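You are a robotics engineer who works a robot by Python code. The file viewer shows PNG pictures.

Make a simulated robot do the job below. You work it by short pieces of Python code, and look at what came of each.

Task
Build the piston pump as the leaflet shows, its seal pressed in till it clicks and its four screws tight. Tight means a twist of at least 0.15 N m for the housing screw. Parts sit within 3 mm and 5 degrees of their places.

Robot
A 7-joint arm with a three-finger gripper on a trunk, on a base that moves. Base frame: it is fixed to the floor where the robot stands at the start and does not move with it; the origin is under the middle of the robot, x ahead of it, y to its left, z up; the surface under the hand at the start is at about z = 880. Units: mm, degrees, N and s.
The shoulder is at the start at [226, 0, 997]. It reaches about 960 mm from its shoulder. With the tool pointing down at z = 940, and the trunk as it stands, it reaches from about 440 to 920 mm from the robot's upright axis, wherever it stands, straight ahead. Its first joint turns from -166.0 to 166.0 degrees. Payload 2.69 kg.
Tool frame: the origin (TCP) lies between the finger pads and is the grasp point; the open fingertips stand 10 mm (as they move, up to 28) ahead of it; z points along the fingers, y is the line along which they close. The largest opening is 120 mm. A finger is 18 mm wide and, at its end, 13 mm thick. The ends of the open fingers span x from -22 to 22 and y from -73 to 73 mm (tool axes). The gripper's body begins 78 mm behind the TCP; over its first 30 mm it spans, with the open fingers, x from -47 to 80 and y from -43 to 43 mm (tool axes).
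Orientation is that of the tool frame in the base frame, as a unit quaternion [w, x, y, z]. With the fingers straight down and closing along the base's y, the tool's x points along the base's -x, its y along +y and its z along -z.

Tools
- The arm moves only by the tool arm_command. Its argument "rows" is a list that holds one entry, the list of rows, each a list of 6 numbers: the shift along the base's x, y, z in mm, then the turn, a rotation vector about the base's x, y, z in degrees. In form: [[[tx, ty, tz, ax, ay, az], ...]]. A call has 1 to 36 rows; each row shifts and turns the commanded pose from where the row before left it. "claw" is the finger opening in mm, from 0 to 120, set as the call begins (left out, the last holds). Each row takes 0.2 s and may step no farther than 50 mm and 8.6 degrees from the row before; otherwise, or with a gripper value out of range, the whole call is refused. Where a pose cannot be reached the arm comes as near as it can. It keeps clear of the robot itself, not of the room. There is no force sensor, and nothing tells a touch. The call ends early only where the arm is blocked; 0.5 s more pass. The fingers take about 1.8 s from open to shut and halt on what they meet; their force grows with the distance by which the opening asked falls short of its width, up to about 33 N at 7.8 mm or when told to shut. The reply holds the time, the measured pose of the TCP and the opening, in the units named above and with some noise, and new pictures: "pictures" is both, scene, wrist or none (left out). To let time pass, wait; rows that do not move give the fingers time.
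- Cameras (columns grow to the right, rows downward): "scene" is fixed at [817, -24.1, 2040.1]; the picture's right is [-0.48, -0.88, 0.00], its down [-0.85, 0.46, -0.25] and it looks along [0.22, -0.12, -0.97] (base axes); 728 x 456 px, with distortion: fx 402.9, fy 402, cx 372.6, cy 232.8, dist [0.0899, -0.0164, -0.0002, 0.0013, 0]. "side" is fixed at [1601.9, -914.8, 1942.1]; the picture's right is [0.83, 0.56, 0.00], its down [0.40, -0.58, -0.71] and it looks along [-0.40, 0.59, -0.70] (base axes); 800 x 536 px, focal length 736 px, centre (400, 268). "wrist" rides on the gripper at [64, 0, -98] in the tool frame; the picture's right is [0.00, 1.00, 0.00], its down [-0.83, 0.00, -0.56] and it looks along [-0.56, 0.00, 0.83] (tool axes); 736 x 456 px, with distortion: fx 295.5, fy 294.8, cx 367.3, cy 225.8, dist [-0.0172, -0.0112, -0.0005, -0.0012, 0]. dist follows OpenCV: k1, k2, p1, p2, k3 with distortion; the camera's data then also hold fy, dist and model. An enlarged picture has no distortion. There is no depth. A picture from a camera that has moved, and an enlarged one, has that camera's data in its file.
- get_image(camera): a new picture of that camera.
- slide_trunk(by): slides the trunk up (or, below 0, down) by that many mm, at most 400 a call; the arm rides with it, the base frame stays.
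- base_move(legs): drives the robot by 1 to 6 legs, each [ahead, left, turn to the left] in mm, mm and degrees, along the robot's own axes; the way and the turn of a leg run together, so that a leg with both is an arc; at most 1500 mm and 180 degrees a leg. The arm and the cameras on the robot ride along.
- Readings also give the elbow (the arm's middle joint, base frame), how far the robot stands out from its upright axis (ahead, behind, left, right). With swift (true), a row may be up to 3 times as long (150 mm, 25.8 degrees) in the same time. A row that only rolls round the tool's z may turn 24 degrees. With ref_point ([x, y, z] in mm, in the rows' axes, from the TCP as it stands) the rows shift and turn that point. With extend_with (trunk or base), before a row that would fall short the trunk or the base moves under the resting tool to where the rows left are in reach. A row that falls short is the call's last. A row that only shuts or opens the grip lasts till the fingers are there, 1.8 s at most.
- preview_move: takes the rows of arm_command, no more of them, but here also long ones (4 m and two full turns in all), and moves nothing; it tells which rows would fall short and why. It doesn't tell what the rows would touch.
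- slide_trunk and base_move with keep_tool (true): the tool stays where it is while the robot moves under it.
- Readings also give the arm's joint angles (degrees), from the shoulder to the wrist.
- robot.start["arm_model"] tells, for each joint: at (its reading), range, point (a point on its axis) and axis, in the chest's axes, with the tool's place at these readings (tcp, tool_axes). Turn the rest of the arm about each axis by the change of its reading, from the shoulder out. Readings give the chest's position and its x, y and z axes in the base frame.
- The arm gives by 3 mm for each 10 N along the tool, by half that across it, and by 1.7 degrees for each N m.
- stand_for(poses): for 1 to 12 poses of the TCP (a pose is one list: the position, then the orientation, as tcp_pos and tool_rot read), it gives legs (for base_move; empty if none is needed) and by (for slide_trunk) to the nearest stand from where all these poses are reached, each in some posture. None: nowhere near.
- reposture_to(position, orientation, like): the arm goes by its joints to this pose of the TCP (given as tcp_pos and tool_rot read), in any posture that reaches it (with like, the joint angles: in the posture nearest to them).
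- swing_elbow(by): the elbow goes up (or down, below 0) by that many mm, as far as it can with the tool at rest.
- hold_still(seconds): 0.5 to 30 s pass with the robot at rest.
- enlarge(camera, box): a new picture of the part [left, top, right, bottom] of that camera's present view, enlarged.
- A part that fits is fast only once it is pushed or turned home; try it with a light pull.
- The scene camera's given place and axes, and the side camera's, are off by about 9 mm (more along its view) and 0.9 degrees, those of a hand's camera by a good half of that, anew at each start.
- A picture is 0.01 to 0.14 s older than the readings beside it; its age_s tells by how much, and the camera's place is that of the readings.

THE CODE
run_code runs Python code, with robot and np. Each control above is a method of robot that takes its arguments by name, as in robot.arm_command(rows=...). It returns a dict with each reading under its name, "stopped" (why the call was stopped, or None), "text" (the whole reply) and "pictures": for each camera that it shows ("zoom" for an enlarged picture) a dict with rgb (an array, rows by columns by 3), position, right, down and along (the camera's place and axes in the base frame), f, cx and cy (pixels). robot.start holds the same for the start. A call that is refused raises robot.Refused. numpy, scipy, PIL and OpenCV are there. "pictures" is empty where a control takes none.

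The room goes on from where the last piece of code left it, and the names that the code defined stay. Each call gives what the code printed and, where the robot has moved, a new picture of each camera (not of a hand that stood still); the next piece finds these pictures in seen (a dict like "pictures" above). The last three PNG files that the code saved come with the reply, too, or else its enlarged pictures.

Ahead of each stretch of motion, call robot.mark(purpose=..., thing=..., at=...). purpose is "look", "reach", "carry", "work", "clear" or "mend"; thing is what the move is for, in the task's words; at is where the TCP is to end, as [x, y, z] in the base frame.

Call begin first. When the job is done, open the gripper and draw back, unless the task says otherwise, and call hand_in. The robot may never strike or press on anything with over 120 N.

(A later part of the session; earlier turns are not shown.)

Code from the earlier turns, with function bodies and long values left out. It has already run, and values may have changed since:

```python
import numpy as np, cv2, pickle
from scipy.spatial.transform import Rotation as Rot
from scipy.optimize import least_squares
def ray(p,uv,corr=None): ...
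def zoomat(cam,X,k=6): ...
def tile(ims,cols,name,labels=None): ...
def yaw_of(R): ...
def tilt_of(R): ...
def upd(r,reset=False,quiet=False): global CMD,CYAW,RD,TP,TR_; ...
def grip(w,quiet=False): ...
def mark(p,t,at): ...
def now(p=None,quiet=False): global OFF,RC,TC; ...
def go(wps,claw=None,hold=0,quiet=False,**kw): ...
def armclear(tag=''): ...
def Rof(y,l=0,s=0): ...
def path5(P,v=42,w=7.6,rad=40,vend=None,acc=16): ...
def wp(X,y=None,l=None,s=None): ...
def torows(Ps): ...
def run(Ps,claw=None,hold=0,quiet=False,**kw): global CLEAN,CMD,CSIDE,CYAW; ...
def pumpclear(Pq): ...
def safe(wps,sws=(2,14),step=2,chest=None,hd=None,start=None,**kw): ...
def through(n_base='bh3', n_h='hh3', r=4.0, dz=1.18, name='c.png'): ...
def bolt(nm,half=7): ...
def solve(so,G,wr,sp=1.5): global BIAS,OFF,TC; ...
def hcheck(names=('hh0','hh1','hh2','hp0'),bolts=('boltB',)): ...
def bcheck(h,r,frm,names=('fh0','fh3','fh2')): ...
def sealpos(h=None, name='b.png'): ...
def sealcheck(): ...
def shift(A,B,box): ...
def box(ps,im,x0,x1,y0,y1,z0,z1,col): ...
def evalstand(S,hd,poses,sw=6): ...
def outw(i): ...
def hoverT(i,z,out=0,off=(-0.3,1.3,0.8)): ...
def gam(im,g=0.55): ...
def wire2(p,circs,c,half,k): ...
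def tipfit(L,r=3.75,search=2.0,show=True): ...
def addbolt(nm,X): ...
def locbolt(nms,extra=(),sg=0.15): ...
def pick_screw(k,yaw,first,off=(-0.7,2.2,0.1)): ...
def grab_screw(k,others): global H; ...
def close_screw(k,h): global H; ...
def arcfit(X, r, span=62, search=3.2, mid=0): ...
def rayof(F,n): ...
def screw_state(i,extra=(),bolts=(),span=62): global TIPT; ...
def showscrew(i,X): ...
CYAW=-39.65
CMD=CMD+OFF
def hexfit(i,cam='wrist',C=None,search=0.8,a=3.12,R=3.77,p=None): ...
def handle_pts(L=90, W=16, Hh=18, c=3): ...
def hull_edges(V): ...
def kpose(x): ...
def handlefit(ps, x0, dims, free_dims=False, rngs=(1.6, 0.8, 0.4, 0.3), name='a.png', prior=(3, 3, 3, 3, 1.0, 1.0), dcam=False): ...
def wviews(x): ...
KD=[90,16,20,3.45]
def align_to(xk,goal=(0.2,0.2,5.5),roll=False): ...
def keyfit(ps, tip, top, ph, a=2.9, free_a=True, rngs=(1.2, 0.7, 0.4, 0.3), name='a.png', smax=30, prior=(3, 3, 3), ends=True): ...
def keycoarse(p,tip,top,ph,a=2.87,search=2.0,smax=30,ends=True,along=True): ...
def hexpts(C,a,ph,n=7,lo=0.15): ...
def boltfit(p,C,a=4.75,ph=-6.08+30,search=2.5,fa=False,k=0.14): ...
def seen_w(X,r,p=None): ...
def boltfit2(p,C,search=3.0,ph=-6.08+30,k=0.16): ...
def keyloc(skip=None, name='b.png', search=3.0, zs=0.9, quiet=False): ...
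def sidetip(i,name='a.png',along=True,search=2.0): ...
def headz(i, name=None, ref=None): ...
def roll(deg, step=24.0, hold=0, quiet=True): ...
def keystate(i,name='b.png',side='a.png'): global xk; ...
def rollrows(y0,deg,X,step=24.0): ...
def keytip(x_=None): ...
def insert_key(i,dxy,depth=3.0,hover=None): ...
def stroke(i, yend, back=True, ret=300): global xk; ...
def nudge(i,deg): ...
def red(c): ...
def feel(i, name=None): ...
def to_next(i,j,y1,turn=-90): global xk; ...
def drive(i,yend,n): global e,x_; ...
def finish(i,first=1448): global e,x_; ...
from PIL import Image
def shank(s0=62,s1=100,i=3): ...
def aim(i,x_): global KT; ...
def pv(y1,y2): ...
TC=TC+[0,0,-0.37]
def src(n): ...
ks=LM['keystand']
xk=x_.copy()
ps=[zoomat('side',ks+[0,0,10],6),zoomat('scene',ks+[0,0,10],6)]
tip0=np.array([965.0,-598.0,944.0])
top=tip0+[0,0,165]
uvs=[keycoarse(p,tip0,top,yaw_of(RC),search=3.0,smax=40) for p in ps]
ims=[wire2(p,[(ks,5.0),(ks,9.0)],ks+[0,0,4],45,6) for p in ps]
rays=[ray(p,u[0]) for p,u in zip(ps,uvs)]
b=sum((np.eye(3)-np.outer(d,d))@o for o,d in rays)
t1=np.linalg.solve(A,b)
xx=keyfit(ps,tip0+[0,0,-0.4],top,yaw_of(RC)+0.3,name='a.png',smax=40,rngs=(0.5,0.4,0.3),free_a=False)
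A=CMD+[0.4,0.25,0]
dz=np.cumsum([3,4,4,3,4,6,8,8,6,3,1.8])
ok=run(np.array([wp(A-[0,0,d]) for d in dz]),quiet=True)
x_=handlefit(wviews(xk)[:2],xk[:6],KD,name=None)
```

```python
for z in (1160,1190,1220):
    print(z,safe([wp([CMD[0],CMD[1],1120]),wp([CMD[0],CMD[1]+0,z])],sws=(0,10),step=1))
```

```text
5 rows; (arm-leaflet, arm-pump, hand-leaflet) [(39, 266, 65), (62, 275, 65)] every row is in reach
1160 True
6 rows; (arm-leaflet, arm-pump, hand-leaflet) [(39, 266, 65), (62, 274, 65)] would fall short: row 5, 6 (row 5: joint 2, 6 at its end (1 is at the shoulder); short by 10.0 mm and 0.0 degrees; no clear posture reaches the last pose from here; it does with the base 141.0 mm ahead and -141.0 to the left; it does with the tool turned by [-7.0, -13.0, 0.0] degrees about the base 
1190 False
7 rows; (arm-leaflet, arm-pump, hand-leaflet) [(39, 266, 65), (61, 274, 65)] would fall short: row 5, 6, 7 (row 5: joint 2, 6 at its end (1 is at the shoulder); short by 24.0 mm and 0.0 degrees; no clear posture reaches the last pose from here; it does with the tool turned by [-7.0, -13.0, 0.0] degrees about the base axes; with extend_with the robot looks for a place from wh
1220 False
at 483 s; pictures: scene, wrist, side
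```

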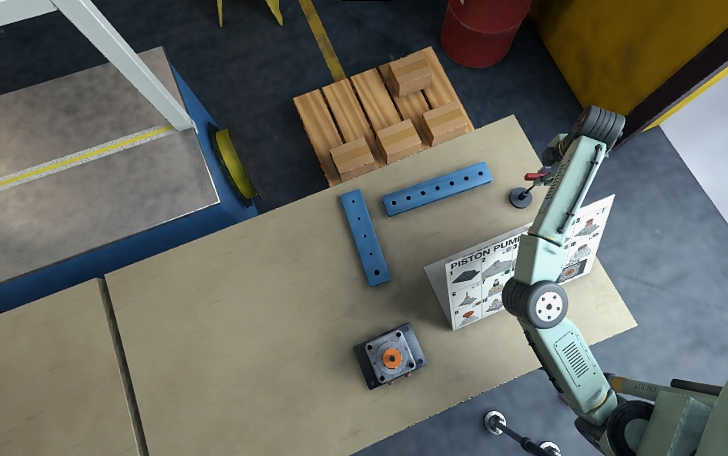

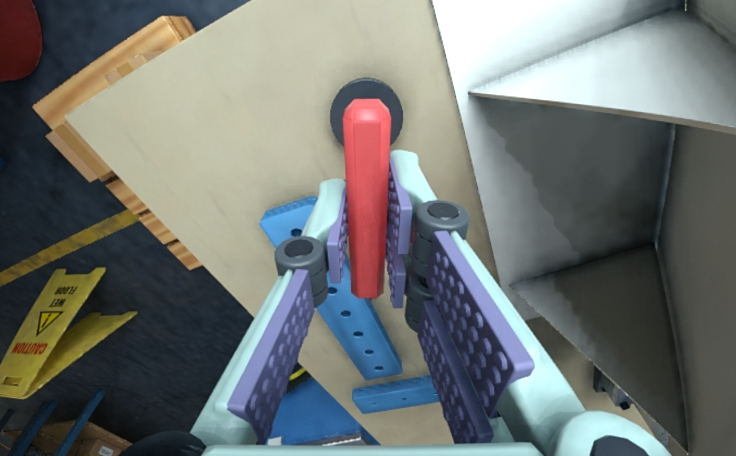

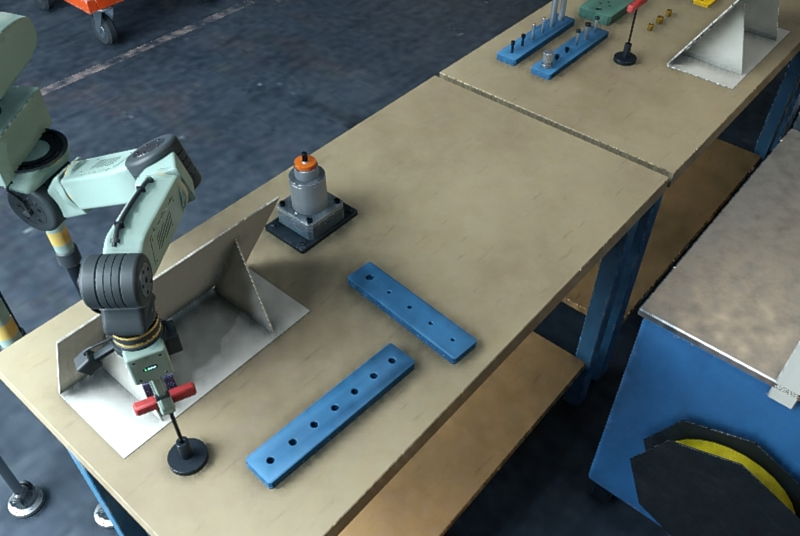

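```python
Rt=Rot.from_rotvec([-6,-17,0],degrees=True).as_matrix()@Rof(CYAW,0,0)
s=least_squares(lambda v: Rot.from_matrix(Rof(*v)@Rt.T).as_rotvec(),[CYAW,0,0]); print(s.x)
WB=[wp([CMD[0],CMD[1],1125]),wp([CMD[0]+25,CMD[1]+15,1205],*s.x)]
print(safe(WB,sws=(0,10),step=1)); print(np.round(path5([wp(CMD)]+WB),1))
```

```text
[61.13  3.05 17.78]
7 rows; (arm-leaflet, arm-pump, hand-leaflet) [(39, 266, 65), (61, 274, 65)] every row is in reach
True
[[ 963.6 -599.4 1075.1   60.6    0.     0. ]
 [ 963.9 -599.3 1100.    60.7    0.     0.2]
 [ 967.8 -596.9 1135.8   60.7    0.5    3. ]
 [ 975.7 -592.1 1163.9   60.9    1.5    8.6]
 [ 982.  -588.4 1183.8   61.     2.2   13.1]
 [ 986.3 -585.8 1197.5   61.1    2.8   16.1]
 [ 988.6 -584.4 1205.    61.1    3.1   17.8]]
at 483 s; pictures: scene, wrist, side
```

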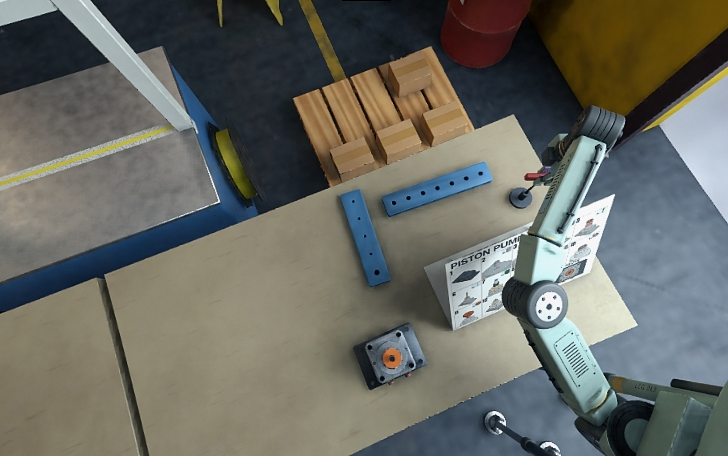

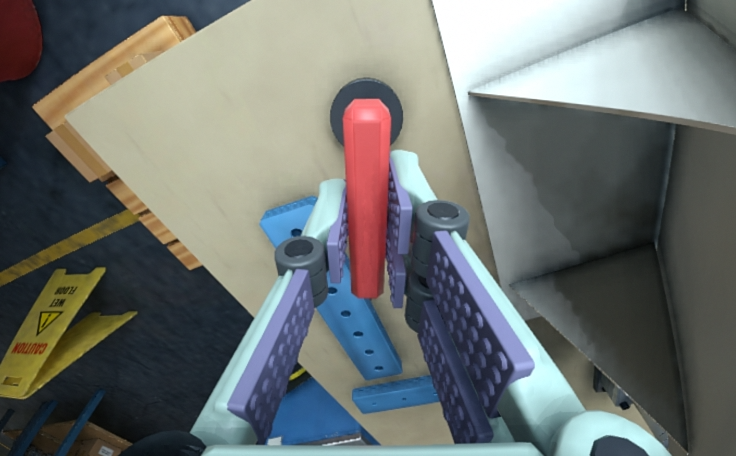

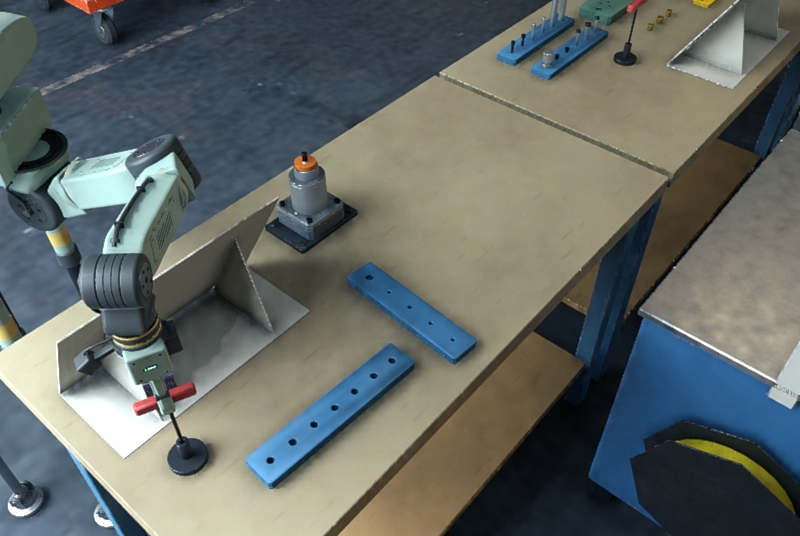

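```python
mark('clear','hex key',WB[-1][:3])
w=grip(32,quiet=True); print(w)
assert w>26
ok=go(WB,claw=80,quiet=True); armclear(); print(ok,TP,RD['grip_width'])
Image.fromarray(zoomat('side',np.array([762,-36,975.]),6)['rgb']).save('a.png')
Image.fromarray(zoomat('scene',np.array([762,-36,950.]),6)['rgb']).save('b.png')
Image.fromarray(zoomat('side',ks+[0,0,60],4)['rgb']).save('c.png')
```

```text
32.5
 q [14.1, 121.5, 71.2, 58.3, -100.2, -105.3, -109.9] elbow [ 711. -337. 1235.] clear [155. 127. 125. 139. 155.]
True [ 987.6 -584.1 1204.6] 79.7
at 486 s; pictures: scene, wrist, side, a.png, b.png, c.png
```

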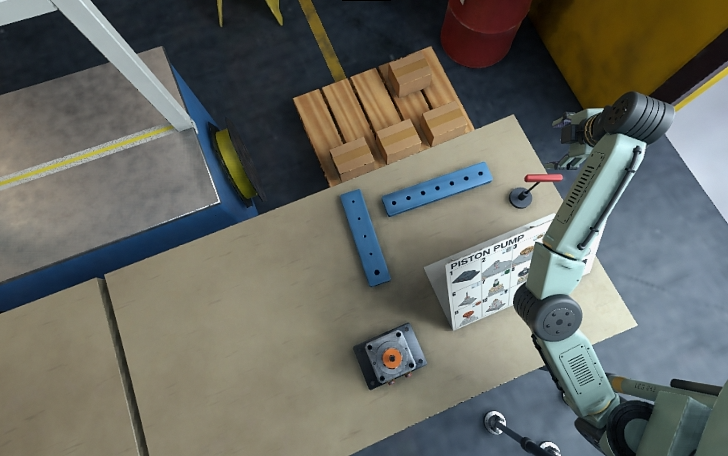

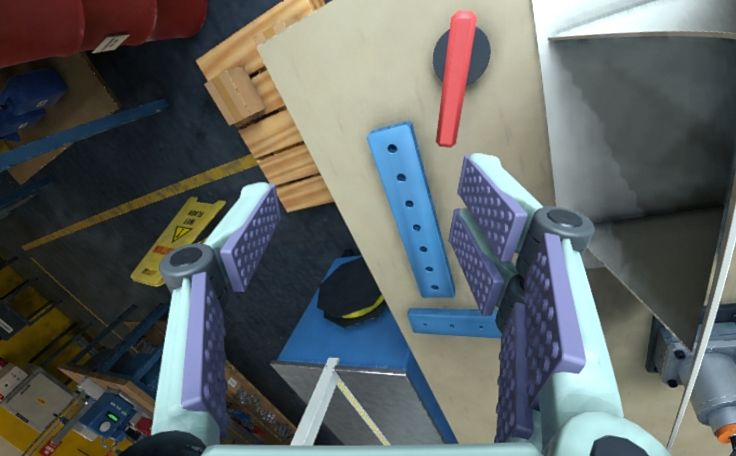

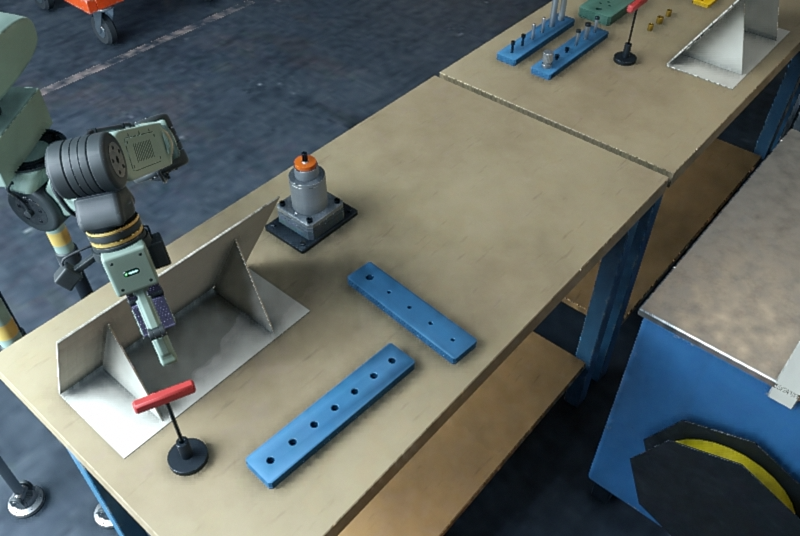

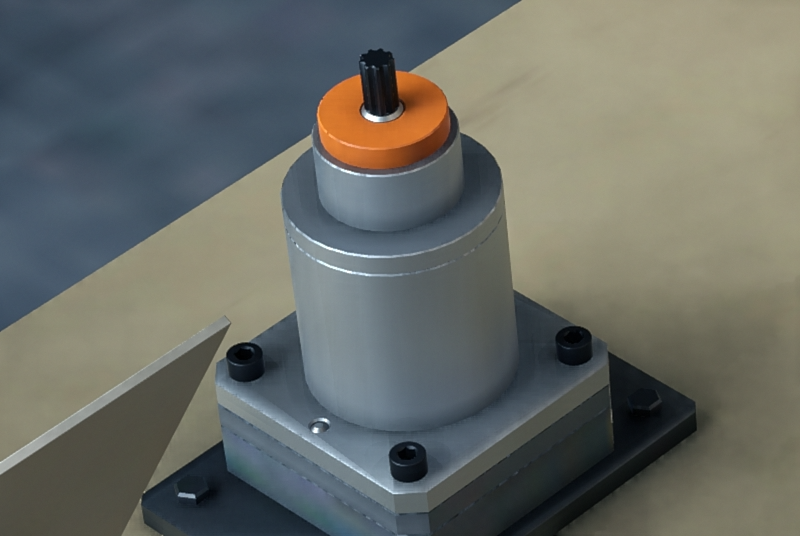

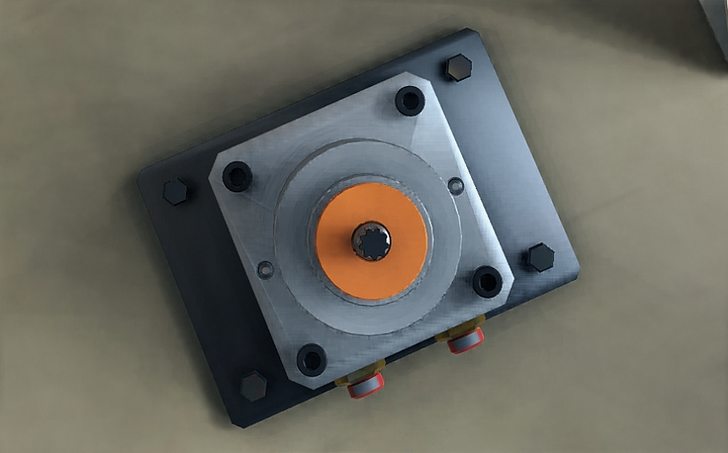

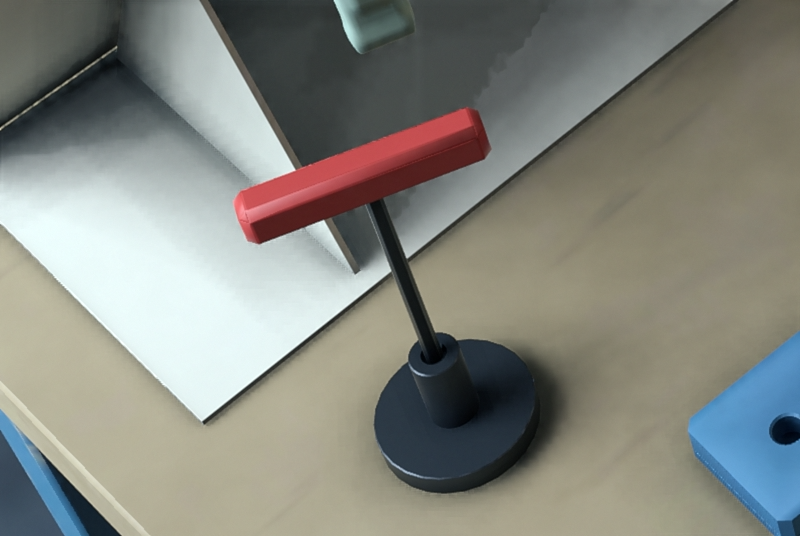

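```python
print([ (i,round(float(headz(i)[0]),2)) for i in (0,1,2)])
s0=robot.start['pictures']; print(list(s0))
cam='side' if 'side' in s0 else 'scene'
a=s0[cam]['rgb']; b=robot.get_image(camera=cam)['pictures'][cam]['rgb']
Image.fromarray(np.hstack([a,b])).save('a.png')
a=s0['scene']['rgb']; b=robot.get_image(camera='scene')['pictures']['scene']['rgb']
Image.fromarray(np.hstack([a,b])).save('b.png')
```

```text
[(0, 939.75), (1, 939.85), (2, 939.65)]
['scene', 'wrist', 'side']
at 486 s; pictures: a.png, b.png
```

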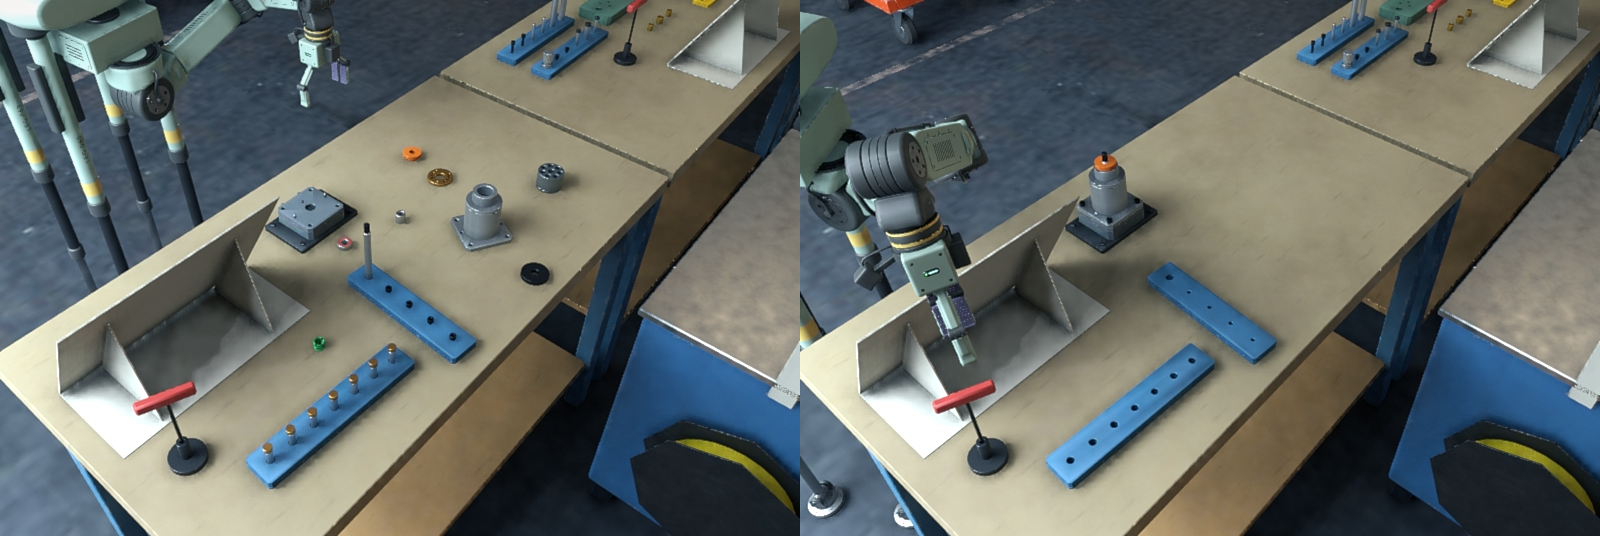

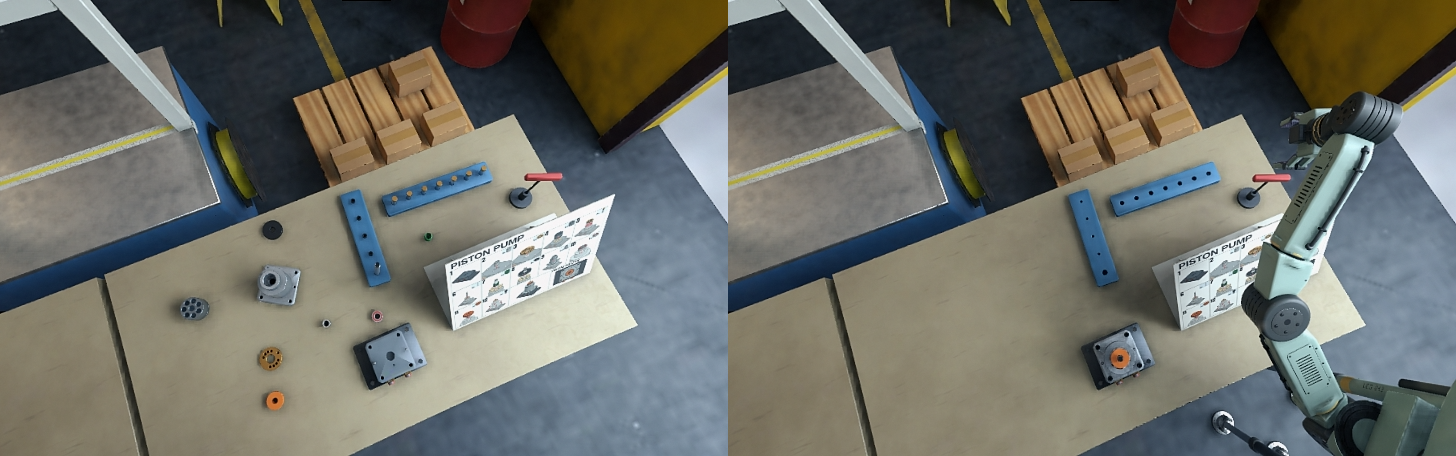

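Request:
hand_in()

```text
Handed in.
```

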